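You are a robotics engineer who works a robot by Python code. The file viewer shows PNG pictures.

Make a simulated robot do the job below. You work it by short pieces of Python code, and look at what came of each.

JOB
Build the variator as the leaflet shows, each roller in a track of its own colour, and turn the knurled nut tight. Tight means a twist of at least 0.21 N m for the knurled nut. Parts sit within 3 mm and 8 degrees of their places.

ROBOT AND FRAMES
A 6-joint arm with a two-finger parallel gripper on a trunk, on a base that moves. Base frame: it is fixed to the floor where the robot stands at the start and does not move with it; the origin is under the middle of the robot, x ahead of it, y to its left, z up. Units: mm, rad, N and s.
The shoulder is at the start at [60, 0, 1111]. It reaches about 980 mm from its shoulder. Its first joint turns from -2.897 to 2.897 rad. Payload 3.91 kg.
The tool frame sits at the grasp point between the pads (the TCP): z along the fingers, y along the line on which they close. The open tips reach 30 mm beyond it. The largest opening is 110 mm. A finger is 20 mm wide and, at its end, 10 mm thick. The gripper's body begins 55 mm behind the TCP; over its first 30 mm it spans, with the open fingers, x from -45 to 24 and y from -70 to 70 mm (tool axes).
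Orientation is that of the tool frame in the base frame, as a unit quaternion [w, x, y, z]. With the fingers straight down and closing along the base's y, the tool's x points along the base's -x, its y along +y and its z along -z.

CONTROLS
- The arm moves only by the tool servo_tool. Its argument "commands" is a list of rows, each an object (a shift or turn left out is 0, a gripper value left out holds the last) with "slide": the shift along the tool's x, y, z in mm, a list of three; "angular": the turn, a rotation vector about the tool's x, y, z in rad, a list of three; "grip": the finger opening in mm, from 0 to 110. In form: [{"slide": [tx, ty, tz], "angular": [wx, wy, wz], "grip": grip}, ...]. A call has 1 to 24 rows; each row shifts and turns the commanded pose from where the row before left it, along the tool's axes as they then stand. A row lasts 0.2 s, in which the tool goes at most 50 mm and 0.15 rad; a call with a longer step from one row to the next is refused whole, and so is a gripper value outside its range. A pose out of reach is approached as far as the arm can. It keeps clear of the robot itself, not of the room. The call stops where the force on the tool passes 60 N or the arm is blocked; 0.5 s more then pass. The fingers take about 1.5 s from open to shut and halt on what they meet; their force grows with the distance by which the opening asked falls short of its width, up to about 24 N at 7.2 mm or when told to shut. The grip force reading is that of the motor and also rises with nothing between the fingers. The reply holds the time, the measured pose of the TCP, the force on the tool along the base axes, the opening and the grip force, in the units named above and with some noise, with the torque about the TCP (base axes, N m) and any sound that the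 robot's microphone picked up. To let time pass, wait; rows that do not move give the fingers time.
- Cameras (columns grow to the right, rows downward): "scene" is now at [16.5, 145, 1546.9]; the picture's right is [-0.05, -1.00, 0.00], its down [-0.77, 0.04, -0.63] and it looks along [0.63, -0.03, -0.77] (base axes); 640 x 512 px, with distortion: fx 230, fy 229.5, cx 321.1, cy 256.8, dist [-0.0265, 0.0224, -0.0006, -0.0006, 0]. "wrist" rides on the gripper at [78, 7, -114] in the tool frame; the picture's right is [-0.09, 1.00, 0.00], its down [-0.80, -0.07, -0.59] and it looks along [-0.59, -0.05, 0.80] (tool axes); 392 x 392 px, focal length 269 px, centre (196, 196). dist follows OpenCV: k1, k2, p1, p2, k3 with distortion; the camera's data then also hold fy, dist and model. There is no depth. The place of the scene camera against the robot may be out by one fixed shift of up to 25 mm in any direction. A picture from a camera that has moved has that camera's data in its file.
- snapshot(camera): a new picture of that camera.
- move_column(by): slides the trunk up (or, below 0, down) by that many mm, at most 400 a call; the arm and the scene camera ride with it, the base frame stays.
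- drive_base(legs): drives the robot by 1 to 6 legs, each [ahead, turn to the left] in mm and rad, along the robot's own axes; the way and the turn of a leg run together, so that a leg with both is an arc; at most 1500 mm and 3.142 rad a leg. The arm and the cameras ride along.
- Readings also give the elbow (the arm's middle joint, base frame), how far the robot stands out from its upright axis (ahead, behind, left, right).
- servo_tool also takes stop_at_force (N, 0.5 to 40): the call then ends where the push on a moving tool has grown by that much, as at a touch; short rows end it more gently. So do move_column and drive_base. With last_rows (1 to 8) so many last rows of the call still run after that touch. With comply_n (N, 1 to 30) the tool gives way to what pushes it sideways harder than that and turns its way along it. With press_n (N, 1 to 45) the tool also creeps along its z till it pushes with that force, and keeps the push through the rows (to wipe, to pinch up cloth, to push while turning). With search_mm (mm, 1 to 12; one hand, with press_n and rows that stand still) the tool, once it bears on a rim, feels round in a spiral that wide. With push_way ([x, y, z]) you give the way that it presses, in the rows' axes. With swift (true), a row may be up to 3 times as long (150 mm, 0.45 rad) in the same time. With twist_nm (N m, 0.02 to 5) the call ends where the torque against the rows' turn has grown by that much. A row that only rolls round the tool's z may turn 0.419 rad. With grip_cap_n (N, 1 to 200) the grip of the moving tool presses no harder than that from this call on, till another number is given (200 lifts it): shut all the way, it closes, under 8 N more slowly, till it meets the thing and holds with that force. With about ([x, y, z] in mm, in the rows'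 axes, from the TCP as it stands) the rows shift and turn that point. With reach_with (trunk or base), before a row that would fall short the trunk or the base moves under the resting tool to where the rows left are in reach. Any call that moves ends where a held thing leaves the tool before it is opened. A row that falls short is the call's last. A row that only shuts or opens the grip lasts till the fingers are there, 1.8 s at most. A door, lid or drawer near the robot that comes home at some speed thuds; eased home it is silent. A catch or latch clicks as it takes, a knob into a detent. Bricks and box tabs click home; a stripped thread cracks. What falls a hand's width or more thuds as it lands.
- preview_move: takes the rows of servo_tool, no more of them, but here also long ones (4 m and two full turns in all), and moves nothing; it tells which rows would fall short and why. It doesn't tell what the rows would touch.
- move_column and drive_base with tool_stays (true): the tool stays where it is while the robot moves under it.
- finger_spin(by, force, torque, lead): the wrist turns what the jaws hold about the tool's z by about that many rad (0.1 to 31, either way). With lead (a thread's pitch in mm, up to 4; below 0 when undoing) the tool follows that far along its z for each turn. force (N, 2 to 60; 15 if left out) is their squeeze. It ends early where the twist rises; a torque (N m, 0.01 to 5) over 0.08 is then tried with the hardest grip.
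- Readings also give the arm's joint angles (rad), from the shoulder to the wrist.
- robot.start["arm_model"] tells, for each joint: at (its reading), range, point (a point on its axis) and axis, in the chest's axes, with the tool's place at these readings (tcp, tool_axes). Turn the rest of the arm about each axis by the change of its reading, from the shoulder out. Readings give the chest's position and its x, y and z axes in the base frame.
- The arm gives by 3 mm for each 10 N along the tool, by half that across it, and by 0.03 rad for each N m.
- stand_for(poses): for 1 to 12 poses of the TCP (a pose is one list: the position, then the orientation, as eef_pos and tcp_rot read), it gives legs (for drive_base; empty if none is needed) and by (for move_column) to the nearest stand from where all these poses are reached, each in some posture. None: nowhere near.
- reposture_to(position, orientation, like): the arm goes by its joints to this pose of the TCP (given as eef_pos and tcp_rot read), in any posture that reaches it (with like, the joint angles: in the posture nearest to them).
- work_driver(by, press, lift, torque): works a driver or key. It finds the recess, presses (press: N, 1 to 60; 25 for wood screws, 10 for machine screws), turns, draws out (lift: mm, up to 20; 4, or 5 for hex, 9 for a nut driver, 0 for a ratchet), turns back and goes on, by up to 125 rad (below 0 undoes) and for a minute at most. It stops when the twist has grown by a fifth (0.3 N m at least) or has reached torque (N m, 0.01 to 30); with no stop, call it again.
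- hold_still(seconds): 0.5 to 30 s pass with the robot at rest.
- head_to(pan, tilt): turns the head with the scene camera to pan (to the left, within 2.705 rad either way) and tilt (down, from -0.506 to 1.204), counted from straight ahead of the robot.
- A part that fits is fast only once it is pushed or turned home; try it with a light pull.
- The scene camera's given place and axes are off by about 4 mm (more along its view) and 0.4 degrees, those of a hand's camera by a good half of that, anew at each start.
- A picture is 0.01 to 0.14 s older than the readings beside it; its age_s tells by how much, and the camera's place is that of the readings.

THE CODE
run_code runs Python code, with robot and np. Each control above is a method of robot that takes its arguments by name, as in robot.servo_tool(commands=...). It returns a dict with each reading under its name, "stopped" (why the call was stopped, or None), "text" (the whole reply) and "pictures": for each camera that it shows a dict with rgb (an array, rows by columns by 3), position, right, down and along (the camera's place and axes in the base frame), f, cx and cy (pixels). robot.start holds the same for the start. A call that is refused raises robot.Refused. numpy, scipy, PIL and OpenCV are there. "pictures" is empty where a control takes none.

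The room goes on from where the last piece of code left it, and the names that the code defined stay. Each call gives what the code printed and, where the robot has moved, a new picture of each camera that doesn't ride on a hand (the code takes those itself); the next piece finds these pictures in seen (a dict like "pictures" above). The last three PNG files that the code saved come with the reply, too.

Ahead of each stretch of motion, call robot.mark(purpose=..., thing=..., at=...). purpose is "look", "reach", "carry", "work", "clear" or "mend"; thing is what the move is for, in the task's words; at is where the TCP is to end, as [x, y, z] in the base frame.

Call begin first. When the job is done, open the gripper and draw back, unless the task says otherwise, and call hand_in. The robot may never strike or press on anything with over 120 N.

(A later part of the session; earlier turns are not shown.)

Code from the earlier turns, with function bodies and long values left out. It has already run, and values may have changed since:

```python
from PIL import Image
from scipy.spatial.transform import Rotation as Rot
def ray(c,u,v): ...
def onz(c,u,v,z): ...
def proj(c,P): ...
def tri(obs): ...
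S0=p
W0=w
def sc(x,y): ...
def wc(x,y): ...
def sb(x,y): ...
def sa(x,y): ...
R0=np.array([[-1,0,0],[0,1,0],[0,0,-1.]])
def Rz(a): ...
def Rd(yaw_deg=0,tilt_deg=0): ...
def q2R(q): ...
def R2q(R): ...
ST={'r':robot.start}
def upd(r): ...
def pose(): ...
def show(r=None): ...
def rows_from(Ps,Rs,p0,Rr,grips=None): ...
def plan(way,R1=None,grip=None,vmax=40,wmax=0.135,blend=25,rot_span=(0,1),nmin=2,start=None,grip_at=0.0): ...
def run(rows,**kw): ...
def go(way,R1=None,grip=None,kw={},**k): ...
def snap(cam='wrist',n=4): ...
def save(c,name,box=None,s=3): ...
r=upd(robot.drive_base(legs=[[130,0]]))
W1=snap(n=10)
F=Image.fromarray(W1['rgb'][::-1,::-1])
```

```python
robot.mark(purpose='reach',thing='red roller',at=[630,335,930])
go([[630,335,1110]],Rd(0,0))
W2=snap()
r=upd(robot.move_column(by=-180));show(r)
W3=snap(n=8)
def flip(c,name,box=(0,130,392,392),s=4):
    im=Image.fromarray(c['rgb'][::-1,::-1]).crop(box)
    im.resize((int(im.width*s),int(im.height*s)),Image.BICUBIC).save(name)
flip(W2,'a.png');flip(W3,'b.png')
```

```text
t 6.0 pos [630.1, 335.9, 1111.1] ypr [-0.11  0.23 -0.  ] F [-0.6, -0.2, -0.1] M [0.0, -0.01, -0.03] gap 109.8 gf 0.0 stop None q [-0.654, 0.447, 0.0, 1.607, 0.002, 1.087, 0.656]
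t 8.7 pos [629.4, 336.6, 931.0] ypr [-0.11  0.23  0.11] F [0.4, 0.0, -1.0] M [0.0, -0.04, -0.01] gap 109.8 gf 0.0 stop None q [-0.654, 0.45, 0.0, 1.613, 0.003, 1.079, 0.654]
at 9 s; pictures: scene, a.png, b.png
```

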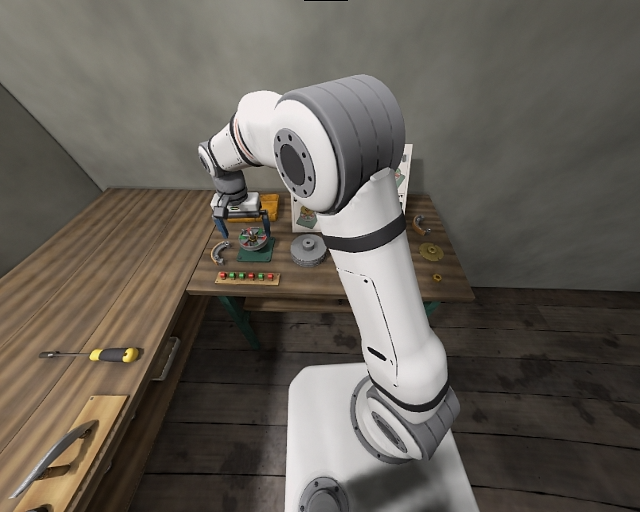

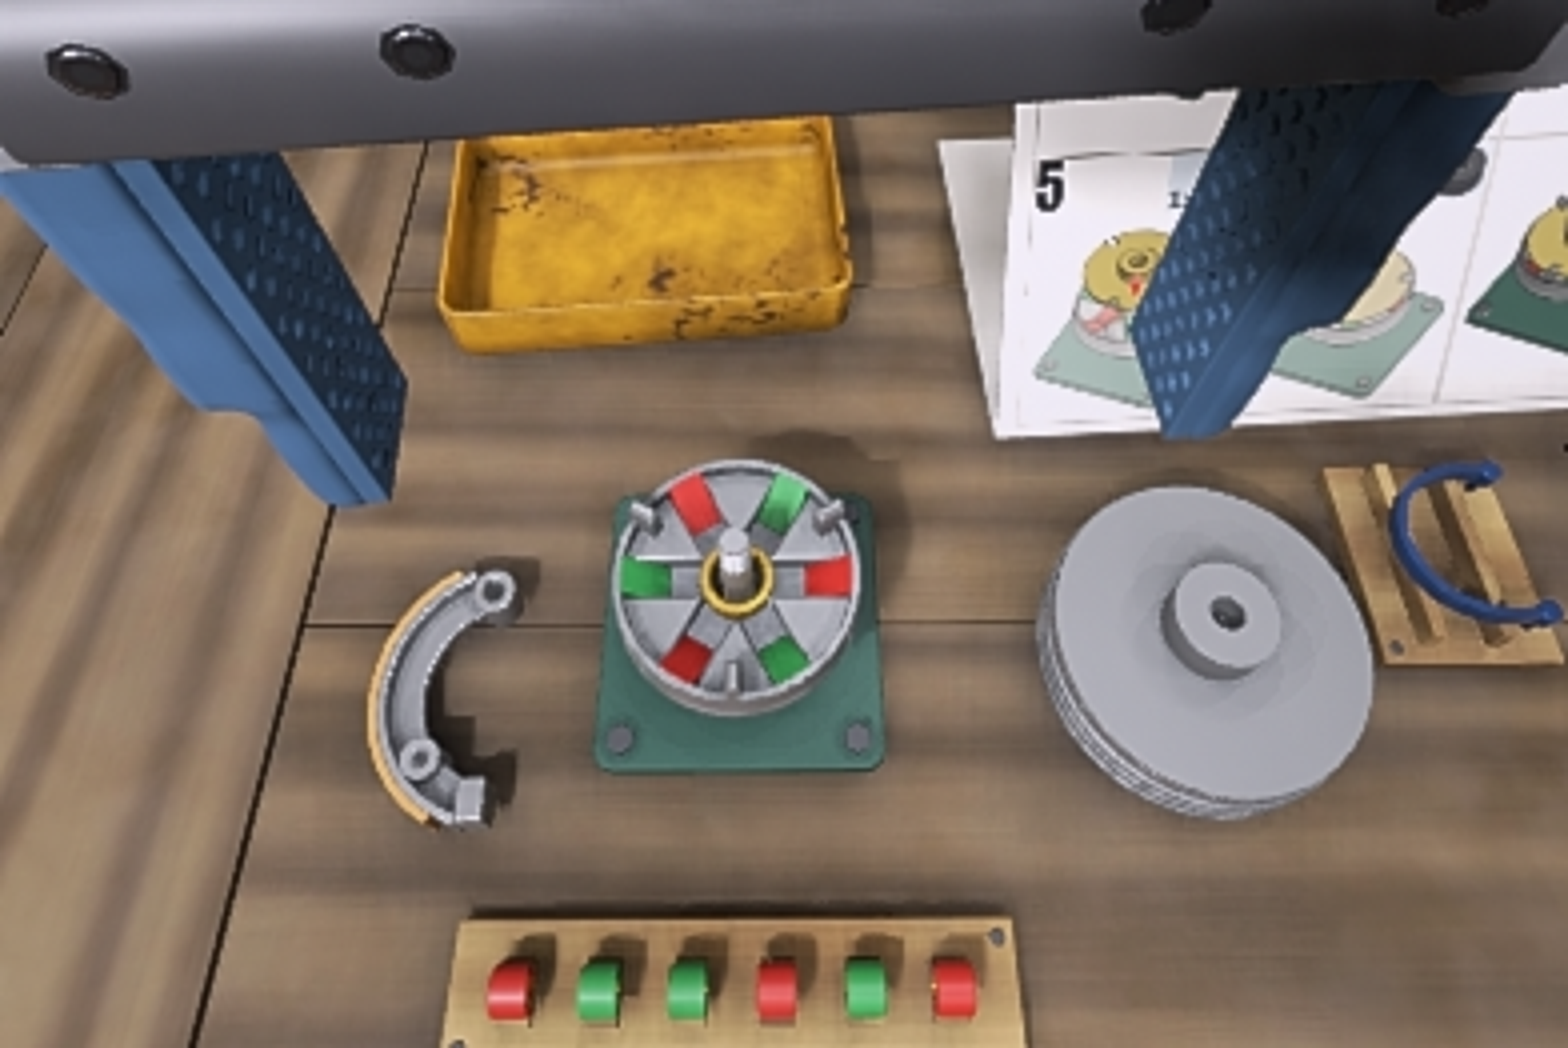

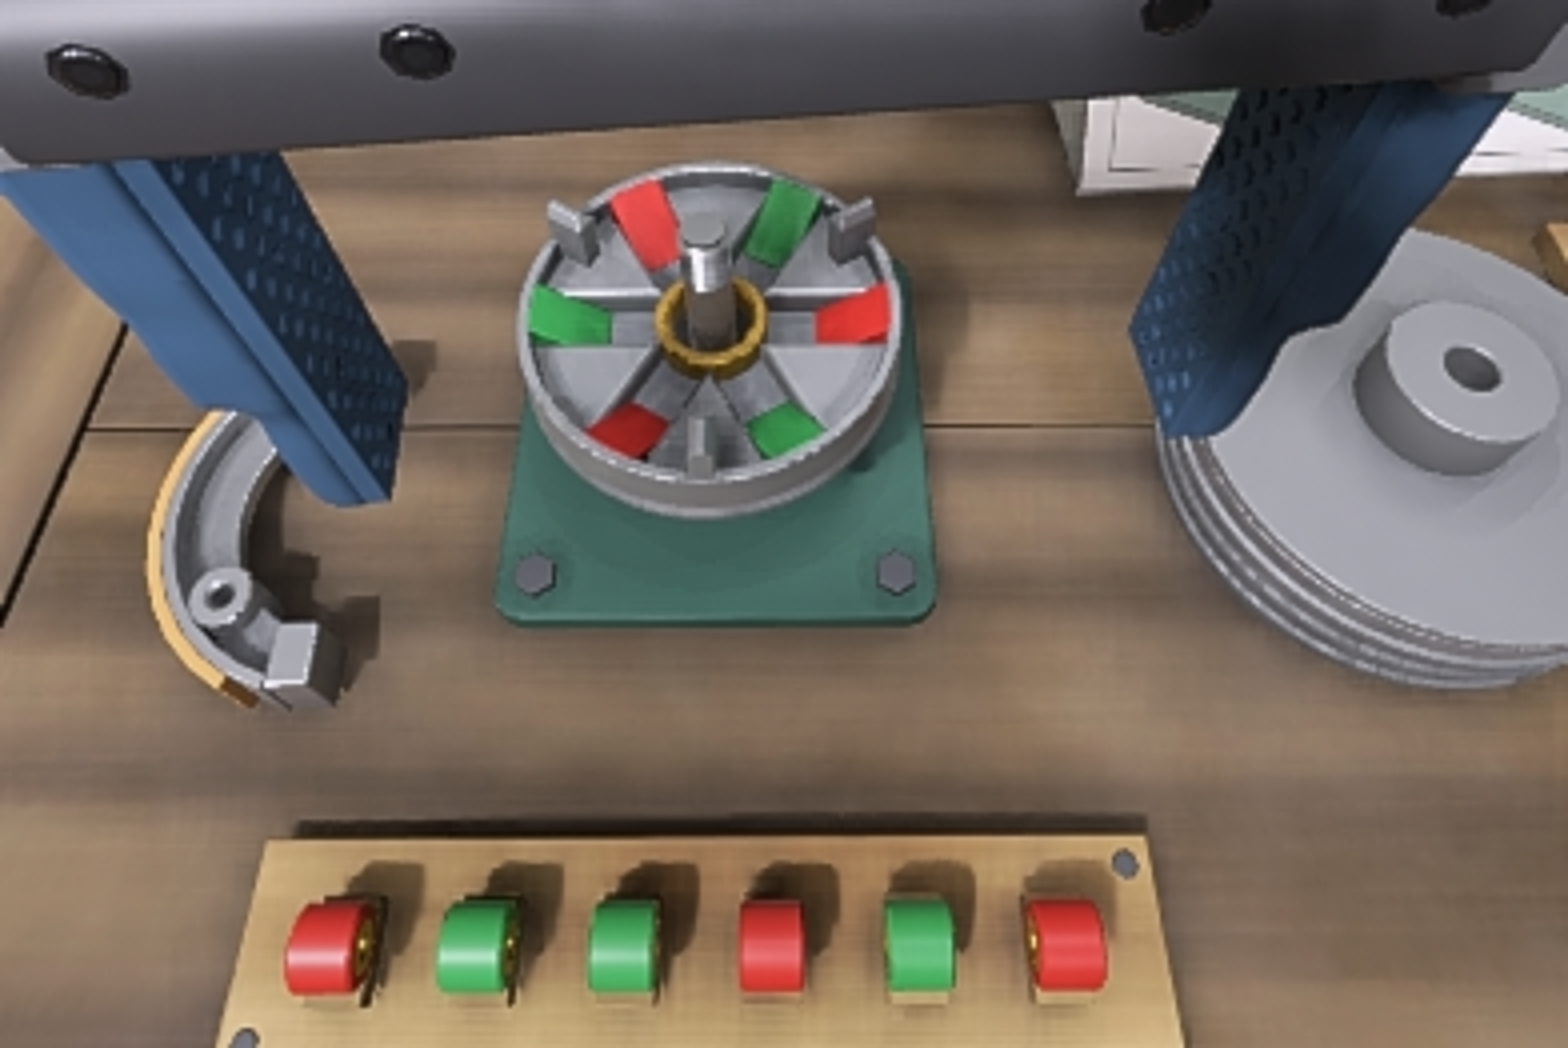

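```python
W3=snap(n=12)
flip(W3,'a.png',(120,160,240,270),12)
flip(W3,'b.png',(55,335,185,392),12)
flip(W2,'c.png',(140,235,230,330),14)
```

```text
at 9 s; pictures: a.png, b.png, c.png
```

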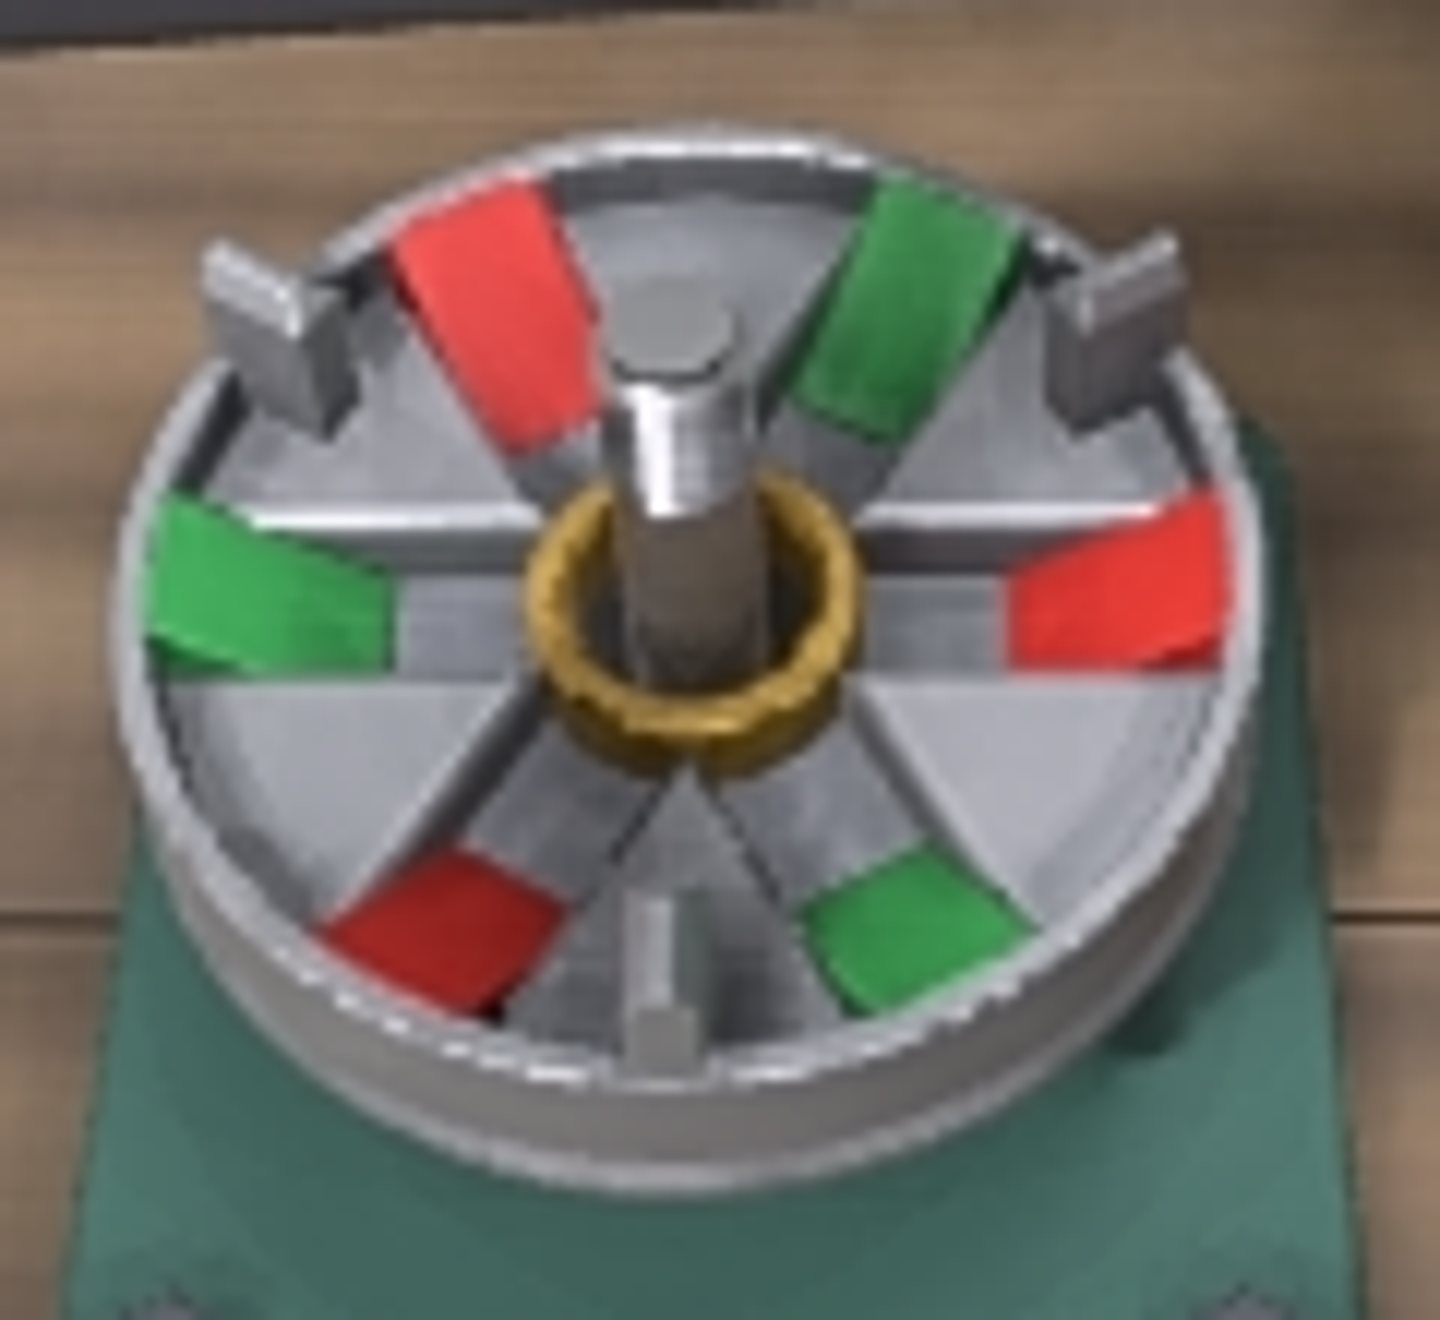

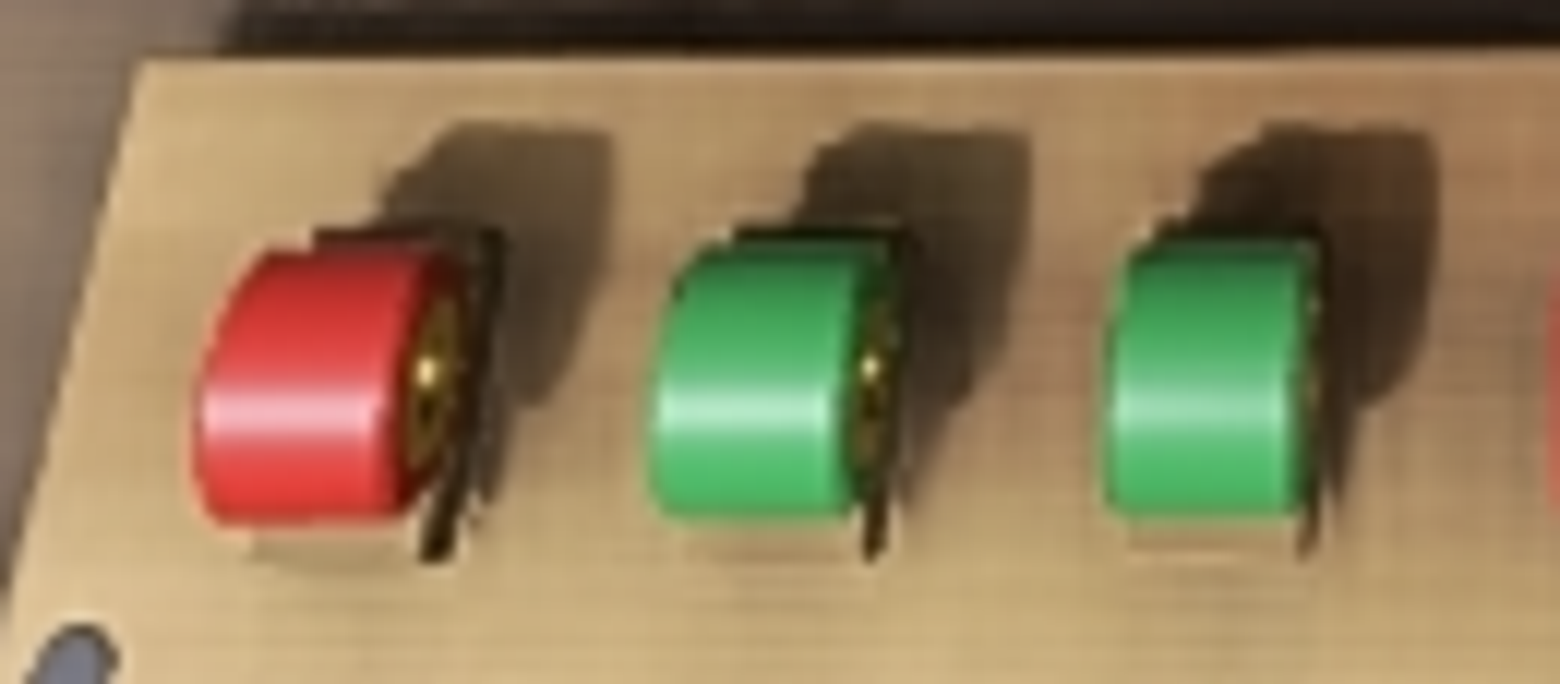

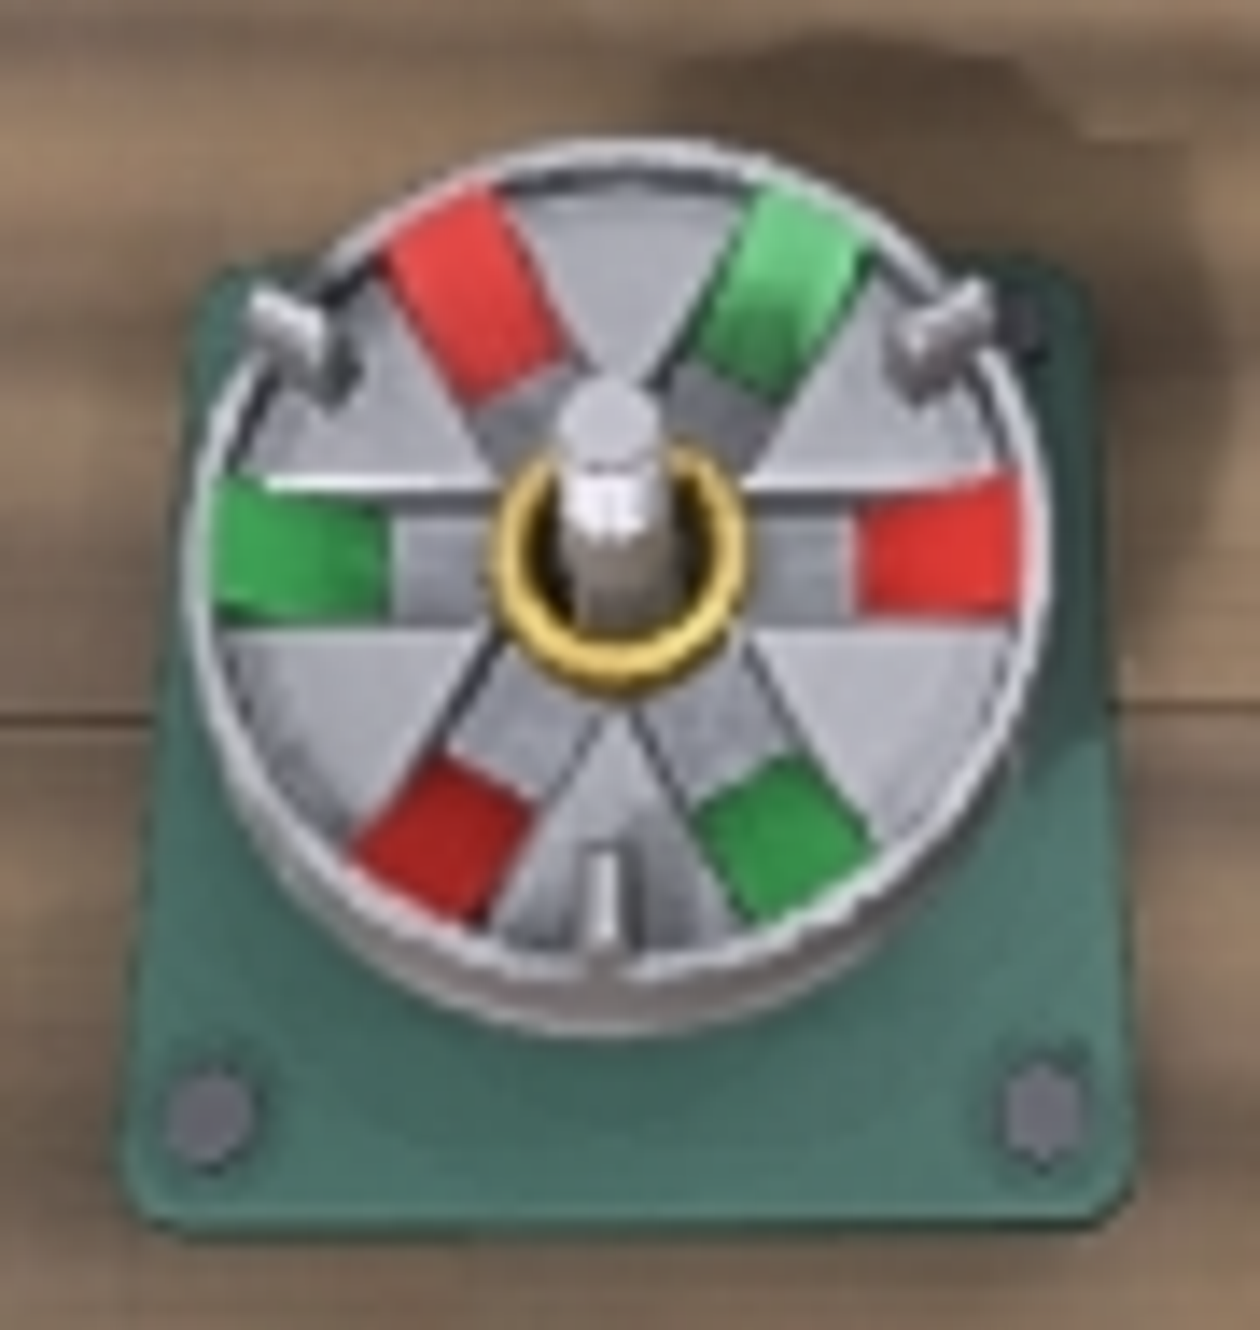

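```python
def fp(box,s): return lambda x,y:(392-(box[0]+x/s),392-(box[1]+y/s))
A=fp((120,160),12);C=fp((140,235),14);B=fp((55,335),12);G=fp((0,130),4)
feat=[('studtop',(673,323),(610,420)),('bush',(692,597),(618,557)),
('gL_in_far',(393,575),(391,515)),('gL_in_near',(393,678),(391,622)),
('rR_in_far',(1005,575),(858,515)),('rR_in_near',(1005,670),(858,615)),
('rNL_a',(455,845),(443,757)),('rNL_b',(568,910),(535,808)),
('gNR_a',(800,910),(698,808)),('gNR_b',(922,845),(792,752)),
('rFL_a',(515,458),(475,410)),('gFR_a',(790,400),(688,355)),('gFR_b',(895,445),(778,400)),
('tipN',(690,765),(620,712)),('guideL_out',(213,255),(257,297)),('guideL_in',(297,305),(320,335)),('guideR_out',(1168,242),(980,292)),('guideR_in',(1072,305),(905,340)),
('guideN_in',(650,895),(603,850)),('guideN_out',(650,1003),(603,945)),
('rimL',(112,620),(183,565)),('rimR',(1265,570),(1053,555))]
for n,a,c in feat: print(n,tri([(W3,*A(*a)),(W2,*C(*c))]))
for n,a,c in [('boltL',(535,573),(621,738)),('boltR',(896,572),(858,737)),('rackscrew',(1124,863),(996,937)),('rackFL',(266,840),(459,921)),('rackFR',(1146,836),(1013,918)),('r4',(772,947),(777,988)),('g3',(624,948),(687,990)),('g5',(920,945),(866,988)),('r6',(1069,944),(955,987))]:
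    print(n,tri([(W3,*G(*a)),(W2,*G(*c))]))
print(W3['position'],W2['position'])
```

```text
studtop (array([702. , 348.1, 858.5]), [0.4, 0.4])
bush (array([700.2, 348.6, 824.4]), [0.3, 0.3])
gL_in_far (array([710.1, 373.9, 816.5]), [0.0, 0.0])
gL_in_near (array([696.3, 373.5, 821.7]), [0.4, 0.4])
rR_in_far (array([705.7, 321.8, 815.9]), [0.2, 0.2])
rR_in_near (array([692.4, 323.3, 821.8]), [0.2, 0.2])
rNL_a (array([682.6, 368.8, 817.6]), [0.2, 0.2])
rNL_b (array([676.8, 359.7, 816. ]), [0.2, 0.2])
gNR_a (array([675.5, 341.8, 815.1]), [0.4, 0.4])
gNR_b (array([680.5, 331.4, 815.3]), [0.3, 0.3])
rFL_a (array([721.6, 363.7, 816.4]), [0.4, 0.4])
gFR_a (array([726.2, 339.1, 815.9]), [0.4, 0.4])
gFR_b (array([719.4, 329.8, 817.2]), [0.0, 0.0])
tipN (array([682.5, 349.5, 827.3]), [0.3, 0.3])
guideL_out (array([726.3, 385.7, 841.2]), [0.2, 0.2])
guideL_in (array([722.4, 379.2, 838.7]), [0.3, 0.3])
guideR_out (array([719. , 307.6, 843.1]), [0.3, 0.3])
guideR_in (array([715.5, 316. , 840.2]), [0.4, 0.4])
guideN_in (array([665.3, 352.2, 838.5]), [0.1, 0.1])
guideN_out (array([655.7, 352.6, 840.6]), [0.0, 0.0])
rimL (array([704.8, 396.5, 820.8]), [0.1, 0.1])
rimR (array([693.4, 302.6, 832.2]), [0.2, 0.2])
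boltL (array([659.1, 398.8, 774.1]), [0.1, 0.1])
boltR (array([651.6, 305.5, 772. ]), [0.3, 0.3])
rackscrew (array([580.1, 266.2, 777.6]), [0.3, 0.3])
rackFL (array([602.5, 456.7, 773.6]), [0.1, 0.1])
rackFR (array([585.7, 257.5, 770.2]), [0.4, 0.4])
r4 (array([574. , 344.7, 739.2]), [0.0, 0.0])
g3 (array([574.5, 376. , 773.9]), [0.3, 0.3])
g5 (array([569. , 314. , 781.4]), [0.6, 0.6])
r6 (array([566.1, 285. , 790.7]), [0.7, 0.7])
[ 552.3  343.5 1046.4] [ 553.7  344.1 1224.4]
at 9 s; pictures: none, as the robot has not moved
```

```python
def snap(cam='wrist',n=6):
    ps=[];rs=[]
    for i in range(n):
        r=robot.snapshot(camera=cam); ps.append(r['pictures'][cam]); rs.append(r)
    c=dict(ps[-1]); c['rgb']=np.mean([x['rgb'].astype(float) for x in ps],0).round().astype(np.uint8)
    for k in ('position','right','down','along'): c[k]=np.mean([x[k] for x in ps],0)
    c['raw']=rs[-1]
    if 'eef_pos' in rs[-1]:
        c['P']=np.mean([x['eef_pos'] for x in rs],0); c['R']=Rot.from_matrix([q2R(x['tcp_rot']) for x in rs]).mean().as_matrix(); c['gap']=np.mean([x['finger_gap'] for x in rs])
    return c
t=snap(n=12);print(t['raw'].keys());print(t['raw']['text'])
for i in range(5):
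    r=robot.snapshot(camera='wrist');print(r.get('eef_pos'),r.get('tcp_rot'),r['pictures']['wrist']['position'],r['pictures']['wrist']['along'])
if 'P' in t:
    print(t['R'].T@(t['position']-t['P']),t['R'].T@t['right'],t['R'].T@t['down'],t['R'].T@t['along'])
flip(t,'a.png',(40,190,120,270),14);flip(t,'b.png',(270,180,350,260),14)
```

```text
dict_keys(['stopped', 'text', 'taken', 'pictures'])
taken
None None [ 552.3  343.5 1046.4] [ 0.5912 -0.0536 -0.8048]
None None [ 552.3  343.5 1046.4] [ 0.5912 -0.0536 -0.8048]
None None [ 552.3  343.5 1046.4] [ 0.5912 -0.0536 -0.8048]
None None [ 552.3  343.5 1046.4] [ 0.5912 -0.0536 -0.8048]
None None [ 552.3  343.5 1046.4] [ 0.5912 -0.0536 -0.8048]
at 9 s; pictures: a.png, b.png
```

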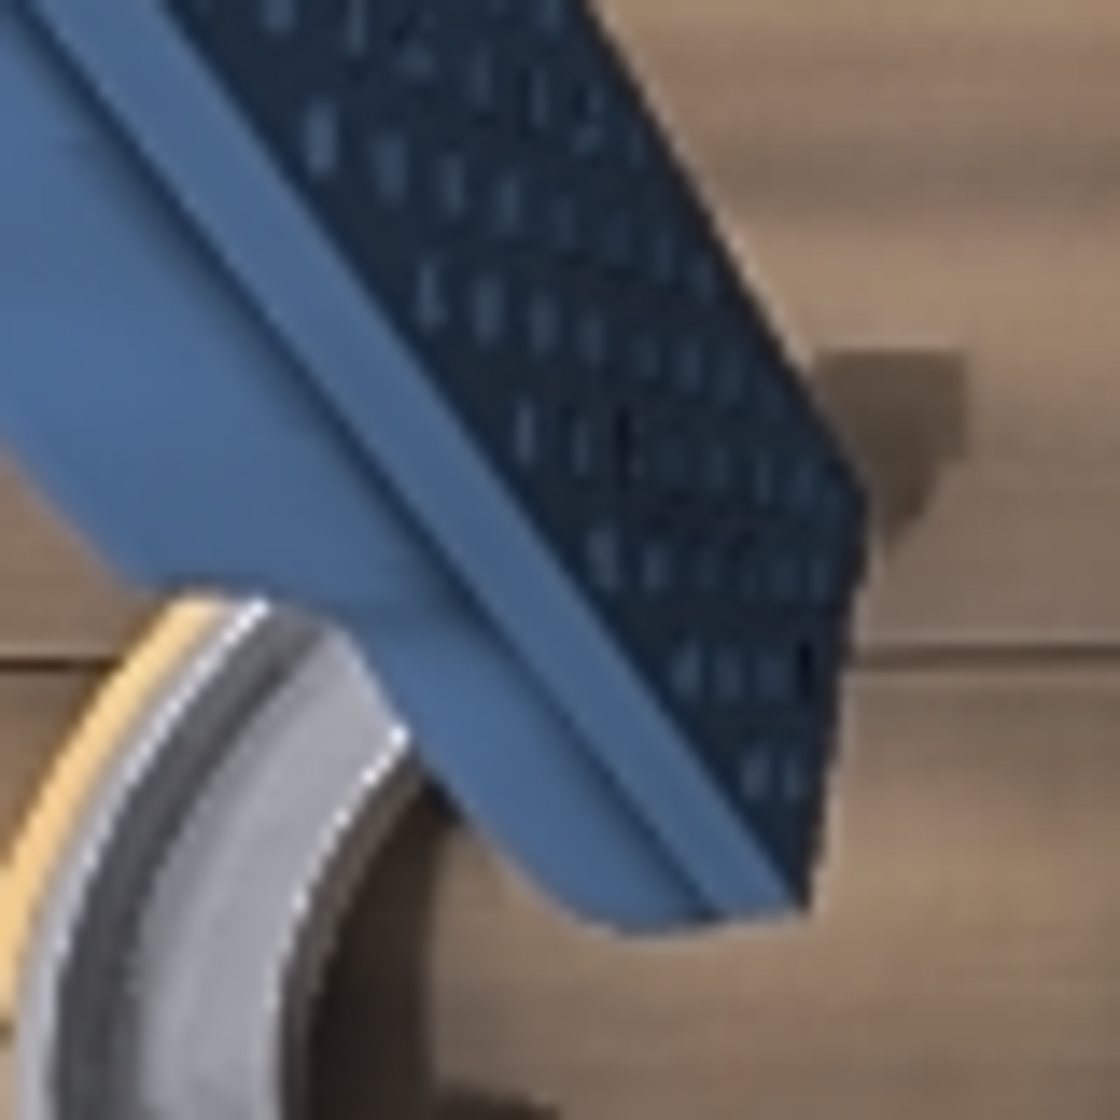

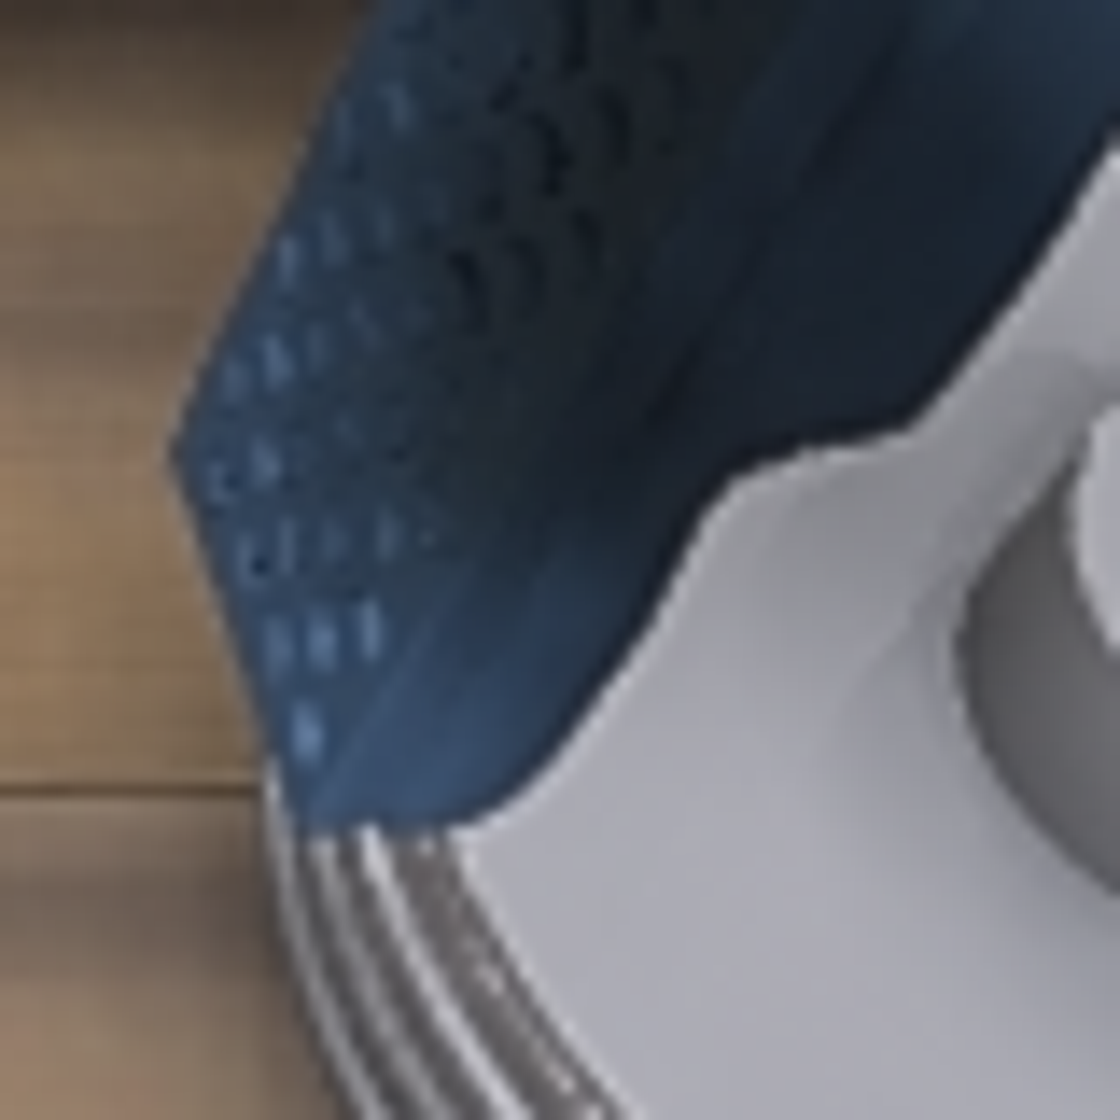

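```python
def camR(c): 
    M=np.stack([c['right'],c['down'],c['along']],1);U,_,V=np.linalg.svd(M);return U@V
print(R0.T@camR(W0),R0.T@(W0['position']-np.array(robot.start['eef_pos'])))
P,R=pose();print(R.T@camR(W3),R.T@(W3['position']-P))
Rc=R0.T@camR(W0);tc=np.array([78,7,-114.])
ct={'position':tc,'right':Rc[:,0],'down':Rc[:,1],'along':Rc[:,2],'f':268.9,'cx':196,'cy':196}
a=fp((40,190),14);b=fp((270,180),14)
fc=[a(810,915),a(872,497),b(300,840),b(168,452)]
for u,v in fc:
    o,d=ray(ct,u,v);print((o+d*(30-o[2])/d[2]).round(2), (o+d*(np.sign(d[1])*54.9-o[1])/d[1]).round(2))
for u,v in [a(165,0),a(585,0),b(372,0)]:
    o,d=ray(ct,u,v);print((o+d*(np.sign(d[1])*54.9-o[1])/d[1]).round(2))
for u,v in [a(715,922),a(630,938),a(520,870),a(345,630),a(130,585),a(0,430)]:
    o,d=ray(ct,u,v);print('back',(o+d*(10-o[0])/d[0]).round(2))
```

```text
[[-0.08763718 -0.80053006 -0.5928502 ]
 [ 0.99614922 -0.07194398 -0.05010775]
 [-0.00253924 -0.59495856  0.80375236]] [  76.5    6.  -112.2]
[[-8.93908346e-02 -7.99121056e-01 -5.94487020e-01]
 [ 9.95996318e-01 -7.12517221e-02 -5.39863608e-02]
 [ 7.83413733e-04 -5.96932768e-01  8.02290880e-01]] [  77.57482935    6.97580195 -115.07677454]
[ 8.92 57.77 30.  ] [12.82 54.9  21.86]
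[-10.84  57.58  30.  ] [-6.12 54.9  22.36]
[  9.23 -55.56  30.  ] [  9.95 -54.9   28.49]
[-10.45 -55.41  30.  ] [ -9.72 -54.9   28.81]
[ 12.71  54.9  -35.67]
[ -5.57  54.9  -12.19]
[-10.1  -54.9   -2.47]
back [10.   60.72 27.68]
back [10.   64.36 28.51]
back [10.   66.33 21.7 ]
back [10.   65.5   2.33]
back [10.   71.03 -1.77]
back [ 10.    70.74 -11.79]
at 9 s; pictures: none, as the robot has not moved
```

```python
for i in range(5):
    r=upd(robot.hold_still(seconds=0.5));c=robot.snapshot(camera='wrist')['pictures']['wrist']
    print(r['eef_pos'],r['tcp_rot'],r['joint angles'],r['chest position'],r['ft_force'],r['finger_gap'],c['position'],c['along'],c['right'])
print(r['text'])
```

```text
[629.3, 336.5, 930.8] [-0.002, 0.001, 1.0, 0.001] [-0.654, 0.45, 0.0, 1.614, 0.003, 1.079, 0.654] [131.0, -1.7, 933.8] [-0.7, 0.0, -0.3] 109.8 [ 552.2  343.4 1046.2] [ 0.5913 -0.0535 -0.8048] [0.0914 0.9958 0.001 ]
[629.3, 336.6, 930.8] [-0.002, 0.001, 1.0, 0.001] [-0.654, 0.45, 0.0, 1.614, 0.003, 1.079, 0.654] [131.0, -1.7, 933.8] [0.2, -0.4, -0.3] 109.8 [ 552.2  343.4 1046.1] [ 0.5913 -0.0534 -0.8047] [0.0913 0.9958 0.001 ]
[629.3, 336.6, 930.7] [-0.002, 0.001, 1.0, 0.001] [-0.654, 0.45, 0.0, 1.614, 0.003, 1.079, 0.654] [131.0, -1.7, 933.8] [-0.3, 0.2, 0.3] 109.8 [ 552.2  343.4 1046.1] [ 0.5913 -0.0534 -0.8047] [0.0913 0.9958 0.0011]
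[629.3, 336.6, 930.7] [-0.002, 0.001, 1.0, 0.001] [-0.654, 0.45, 0.0, 1.614, 0.003, 1.079, 0.654] [131.0, -1.7, 933.8] [-0.1, 0.0, -0.9] 109.8 [ 552.2  343.4 1046.1] [ 0.5913 -0.0534 -0.8047] [0.0913 0.9958 0.001 ]
[629.3, 336.6, 930.7] [-0.002, 0.001, 1.0, 0.001] [-0.654, 0.45, 0.0, 1.614, 0.003, 1.077, 0.654] [131.0, -1.7, 933.8] [0.9, -0.9, -0.9] 109.8 [ 552.2  343.4 1046. ] [ 0.5913 -0.0534 -0.8047] [0.0913 0.9958 0.001 ]
time_s: 11.3
eef_pos: [629.3, 336.6, 930.7]
tcp_rot: [-0.002, 0.001, 1.0, 0.001]
ft_force: [0.9, -0.9, -0.9]
mean force: [0.32, 0.0, 0.06]
moment: [-0.05, 0.01, 0.02]
finger_gap: 109.8
gripper_force: 0.0
joint angles: [-0.654, 0.45, 0.0, 1.614, 0.003, 1.077, 0.654]
elbow: [358.6, 128.8, 1279.5]
trunk travel left (down, up): [-356.0, 254.0]
robot x, y, heading: [130.5, 0.3, 0.001]
stands out: [555.0, 260.0, 406.0, 263.0]
chest position: [131.0, -1.7, 933.8]
chest axes: [[1.0, 0.0003, -0.0001], [-0.0003, 1.0, -0.0001], [0.0001, 0.0001, 1.0]]
head pan, tilt: [-0.054, 0.885]
at 11 s; pictures: scene
```

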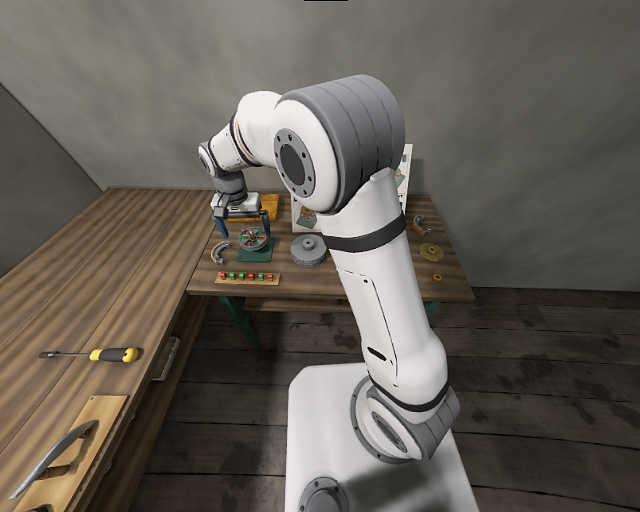

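```python
for n,a in [('r1',(326,949)),('g2',(476,948)),('g3',(624,948)),('r4',(772,947)),('g5',(920,945)),('r6',(1069,944))]:
    print(n,onz(W3,*G(*a),780).round(1))
LOG=[]
def look(name=None,n=6):
    c=snap(n=n);r=ST['r'];c['eef']=np.array(r['eef_pos']);c['Re']=q2R(r['tcp_rot']);c['gap']=r['finger_gap'];c['name']=name;LOG.append(c)
    Re=c['Re'];print(name,'cam in tool',(Re.T@(c['position']-c['eef'])).round(2),'rot',np.degrees(Rot.from_matrix(Re.T@camR(c)@Rc.T).as_rotvec()).round(2))
    return c
W3=look('W3',12)
robot.mark(purpose='reach',thing='red roller',at=[571.5,345,842])
go([[575,345,880],[571.5,345,842]],Rd(-4.7),grip=21)
H1=look('H1')
flip(H1,'a.png')
```

```text
r1 [579.3 437.6 780. ]
g2 [576.6 406.3 780. ]
g3 [573.7 375.4 780. ]
r4 [571.1 344.5 780. ]
g5 [568.6 313.6 780. ]
r6 [565.9 282.4 780. ]
W3 cam in tool [  77.57    6.88 -114.98] rot [ 0.19 -0.13  0.09]
t 12.5 pos [571.4, 343.6, 842.1] ypr [-4.81 -0.46 -0.1 ] F [-0.5, 0.3, 0.9] M [-0.04, -0.02, -0.02] gap 20.5 gf 0.0 stop None q [-0.738, 0.475, 0.0, 1.854, -0.009, 0.808, 0.827]
H1 cam in tool [  77.8     7.33 -112.54] rot [ 0.    0.01 -0.  ]
at 13 s; pictures: scene, a.png
```

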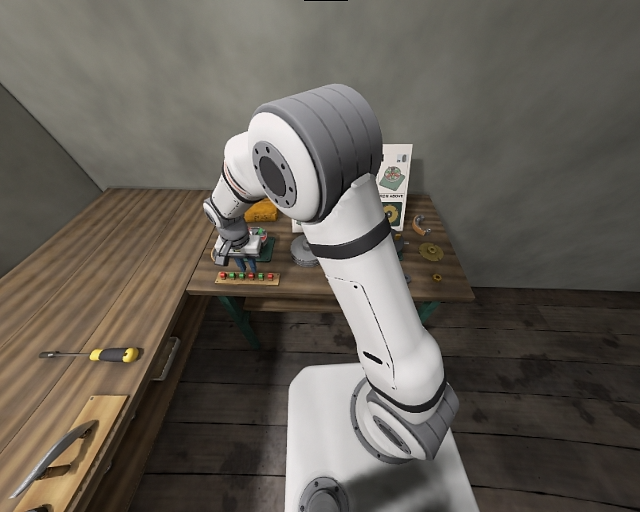

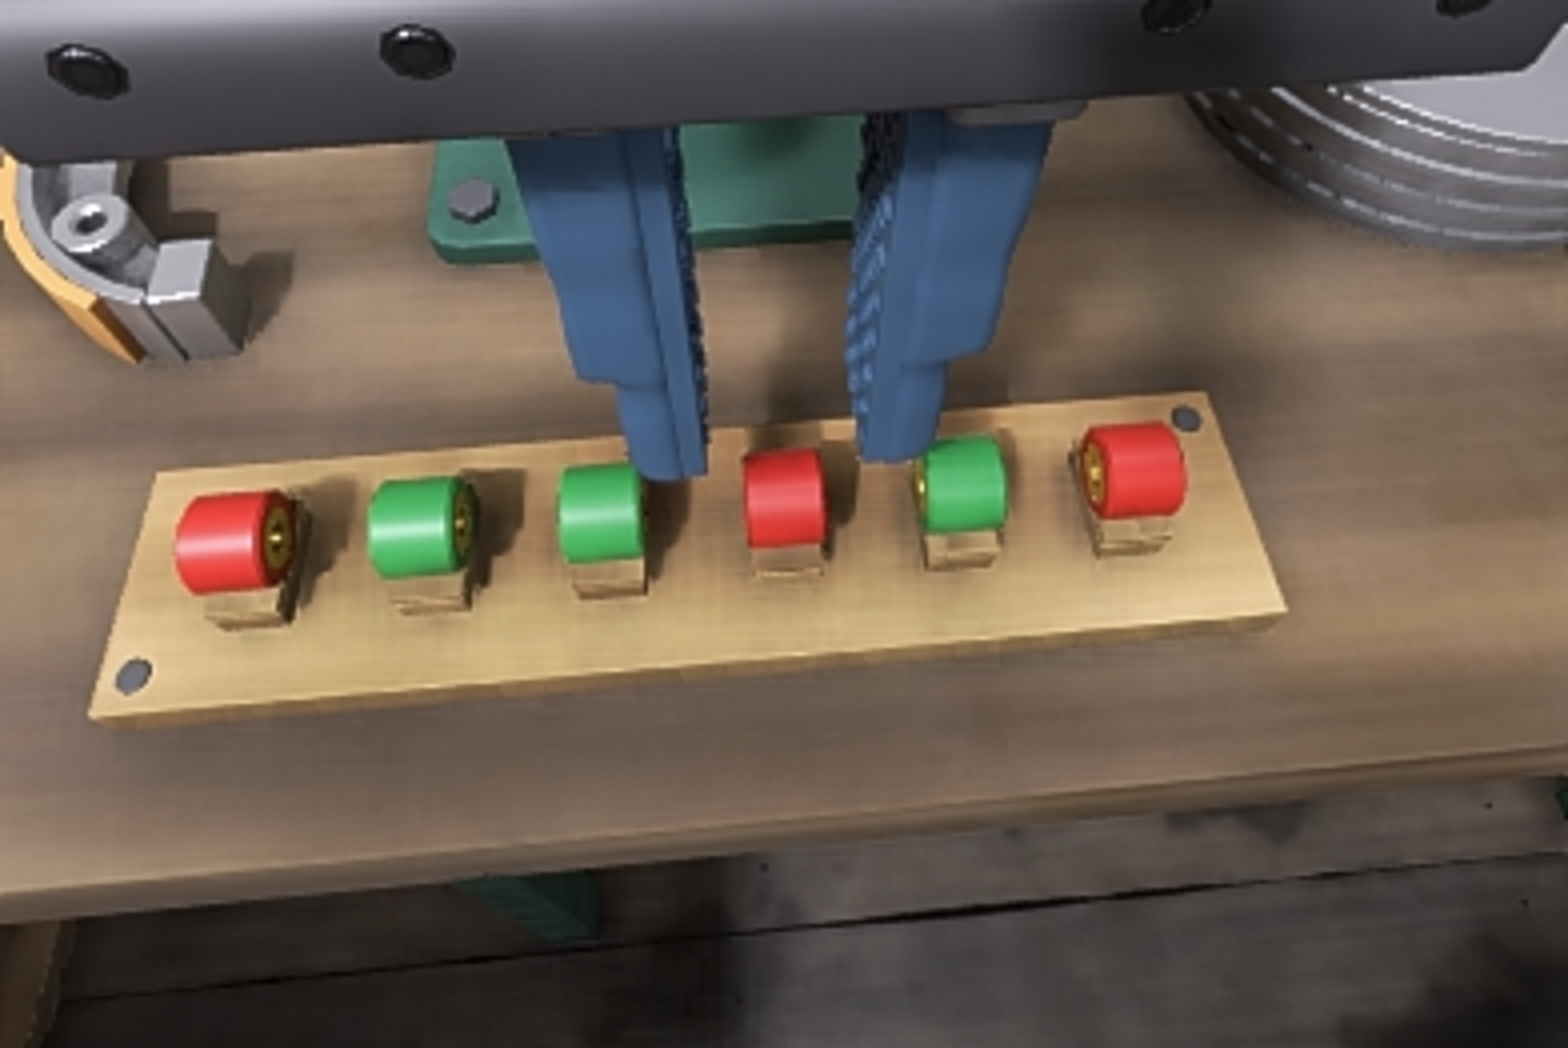

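```python
from scipy.optimize import least_squares, minimize
from scipy.ndimage import map_coordinates, gaussian_filter
from scipy.spatial import ConvexHull
from PIL import ImageDraw
def overlay(c,polys,name,box=(0,130,392,392),s=4):
    im=Image.fromarray(c['rgb'][::-1,::-1]).crop(box)
    im=im.resize((int(im.width*s),int(im.height*s)),Image.BICUBIC);d=ImageDraw.Draw(im)
    for pl in polys:
        col=(255,255,0)
        if isinstance(pl,tuple): pl,col=pl
        pl=np.asarray(pl,float)
        uv=proj(c,pl) if pl.shape[1]==3 else pl
        xy=[((392-u-box[0])*s,(392-v-box[1])*s) for u,v in uv]
        d.line(xy,fill=col,width=1)
    im.save(name)
def cylpts(C,ax,r,L,ch=0.8,n=48):
    ax=np.array(ax,float);ax/=np.linalg.norm(ax);e1=np.cross(ax,[0,0,1.]) if abs(ax[2])<.9 else np.array([1.,0,0]);e1-=ax*(e1@ax);e1/=np.linalg.norm(e1);e2=np.cross(ax,e1)
    th=np.linspace(0,2*np.pi,n,endpoint=False);ci=np.outer(np.cos(th),e1)+np.outer(np.sin(th),e2)
    return np.vstack([C+ci*rr+ax*l for rr,l in [(r-ch,-L/2),(r,-L/2+ch),(r,L/2-ch),(r-ch,L/2)]])
def hull(c,pts):
    uv=proj(c,pts);h=ConvexHull(uv);return uv[np.r_[h.vertices,h.vertices[0]]]
def sample(img,uv):
    return np.stack([map_coordinates(img[...,k],[uv[:,1]-.5,uv[:,0]-.5],order=1,mode='nearest') for k in range(img.shape[2])],-1)
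def edges_on(c,poly,rng=2.5,step=1.0):
    seg=np.linalg.norm(np.diff(poly,axis=0),axis=1);L=np.r_[0,np.cumsum(seg)];s=np.arange(0,L[-1],step)
    p=np.stack([np.interp(s,L,poly[:,k]) for k in (0,1)],1)
    t=np.stack([np.interp(s+.7,L,poly[:,k])-np.interp(s-.7,L,poly[:,k]) for k in (0,1)],1);t/=np.linalg.norm(t,axis=1)[:,None]+1e-9
    nrm=np.stack([t[:,1],-t[:,0]],1);img=c['rgb'].astype(float)
    o=np.arange(-rng,rng+.01,.1);out=[]
    for pi,ni in zip(p,nrm):
        g=np.linalg.norm(sample(img,pi+np.outer(o+.5,ni))-sample(img,pi+np.outer(o-.5,ni)),axis=1)
        k=g.argmax()
        if 3<k<len(o)-4 and g[k]>14:
            m=(abs(o-o[k])<=.8);wt=np.maximum(g[m]-.5*g[k],0);out.append(pi+ni*(o[m]@wt/wt.sum()))
    return np.array(out)
def hulldist(poly,e):
    a=poly[:-1];t=np.diff(poly,axis=0);t/=np.linalg.norm(t,axis=1)[:,None]+1e-12;n=np.stack([t[:,1],-t[:,0]],1)
    return np.max(e@n.T-(a*n).sum(1),axis=1)
for n,a,c in [('rackscrew',(1124,863),(1185,418)),('rackFL',(266,840),(157,472)),('rackFR',(1146,836),(1206,391)),('boltL',(535,573),(474,198)),('r4',(772,947),(784,497)),('g3',(624,948),(603,513)),('r6',(1069,944),(1134,469)),('r1',(330,949),(236,541))]:
    print(n,tri([(W3,*G(*a)),(H1,*G(*c))]))
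yawr=np.radians(-4.9)
def fitrollers(cams,x):
    def mod(x,i): return cylpts(x[6+3*i:9+3*i],[-np.sin(x[2]),np.cos(x[2]),0],x[0],x[1])
    for rng in (2.5,1.6,1.3):
        E=[[edges_on(c,hull(c,mod(x,i)),rng) for i in range(6)] for c in cams]
        f=lambda x:np.concatenate([hulldist(hull(c,mod(x,i)),E[j][i]) for j,c in enumerate(cams) for i in range(6)]+[x[3:6]])
        s=least_squares(f,x,loss='soft_l1',f_scale=.25);x=s.x
    print('r,L,yaw',x[0].round(2),x[1].round(2),np.degrees(x[2]).round(2),'mad',np.median(abs(s.fun)));print(x[6:].reshape(6,3).round(2))
    return x,mod
p1=tri([(W3,*G(330,949)),(H1,*G(236,541))])[0];p6=tri([(W3,*G(1069,944)),(H1,*G(1134,469))])[0]
x=np.r_[8.5,14,yawr,0,0,0,np.linspace(p1,p6,6).ravel()]
xr,mod=fitrollers([W3,H1],x)
overlay(H1,[hull(H1,mod(xr,i)) for i in range(6)],'a.png',(35,220,175,300),11)
overlay(H1,[hull(H1,mod(xr,i)) for i in range(6)],'b.png',(150,200,310,290),10)
```

```text
rackscrew (array([580.6, 263.7, 768.8]), [0.1, 0.1])
rackFL (array([603.1, 458.7, 768.6]), [0.2, 0.2])
rackFR (array([585.5, 257.2, 768.9]), [0.2, 0.2])
boltL (array([660.5, 399.7, 769.9]), [0.1, 0.1])
r4 (array([570.7, 344.5, 784.2]), [0.1, 0.1])
g3 (array([573.4, 375. , 783.7]), [0.1, 0.1])
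r6 (array([565.8, 283.4, 783.2]), [0.3, 0.3])
r1 (array([578.6, 435.2, 784.1]), [0.1, 0.1])
r,L,yaw 8.04 12.63 -5.09 mad 0.19623309796008925
[[579.13 435.66 782.89]
 [576.6  405.43 782.69]
 [573.91 374.9  782.74]
 [571.19 344.75 782.84]
 [568.44 314.2  782.53]
 [565.62 283.97 783.46]]
at 13 s; pictures: a.png, b.png
```

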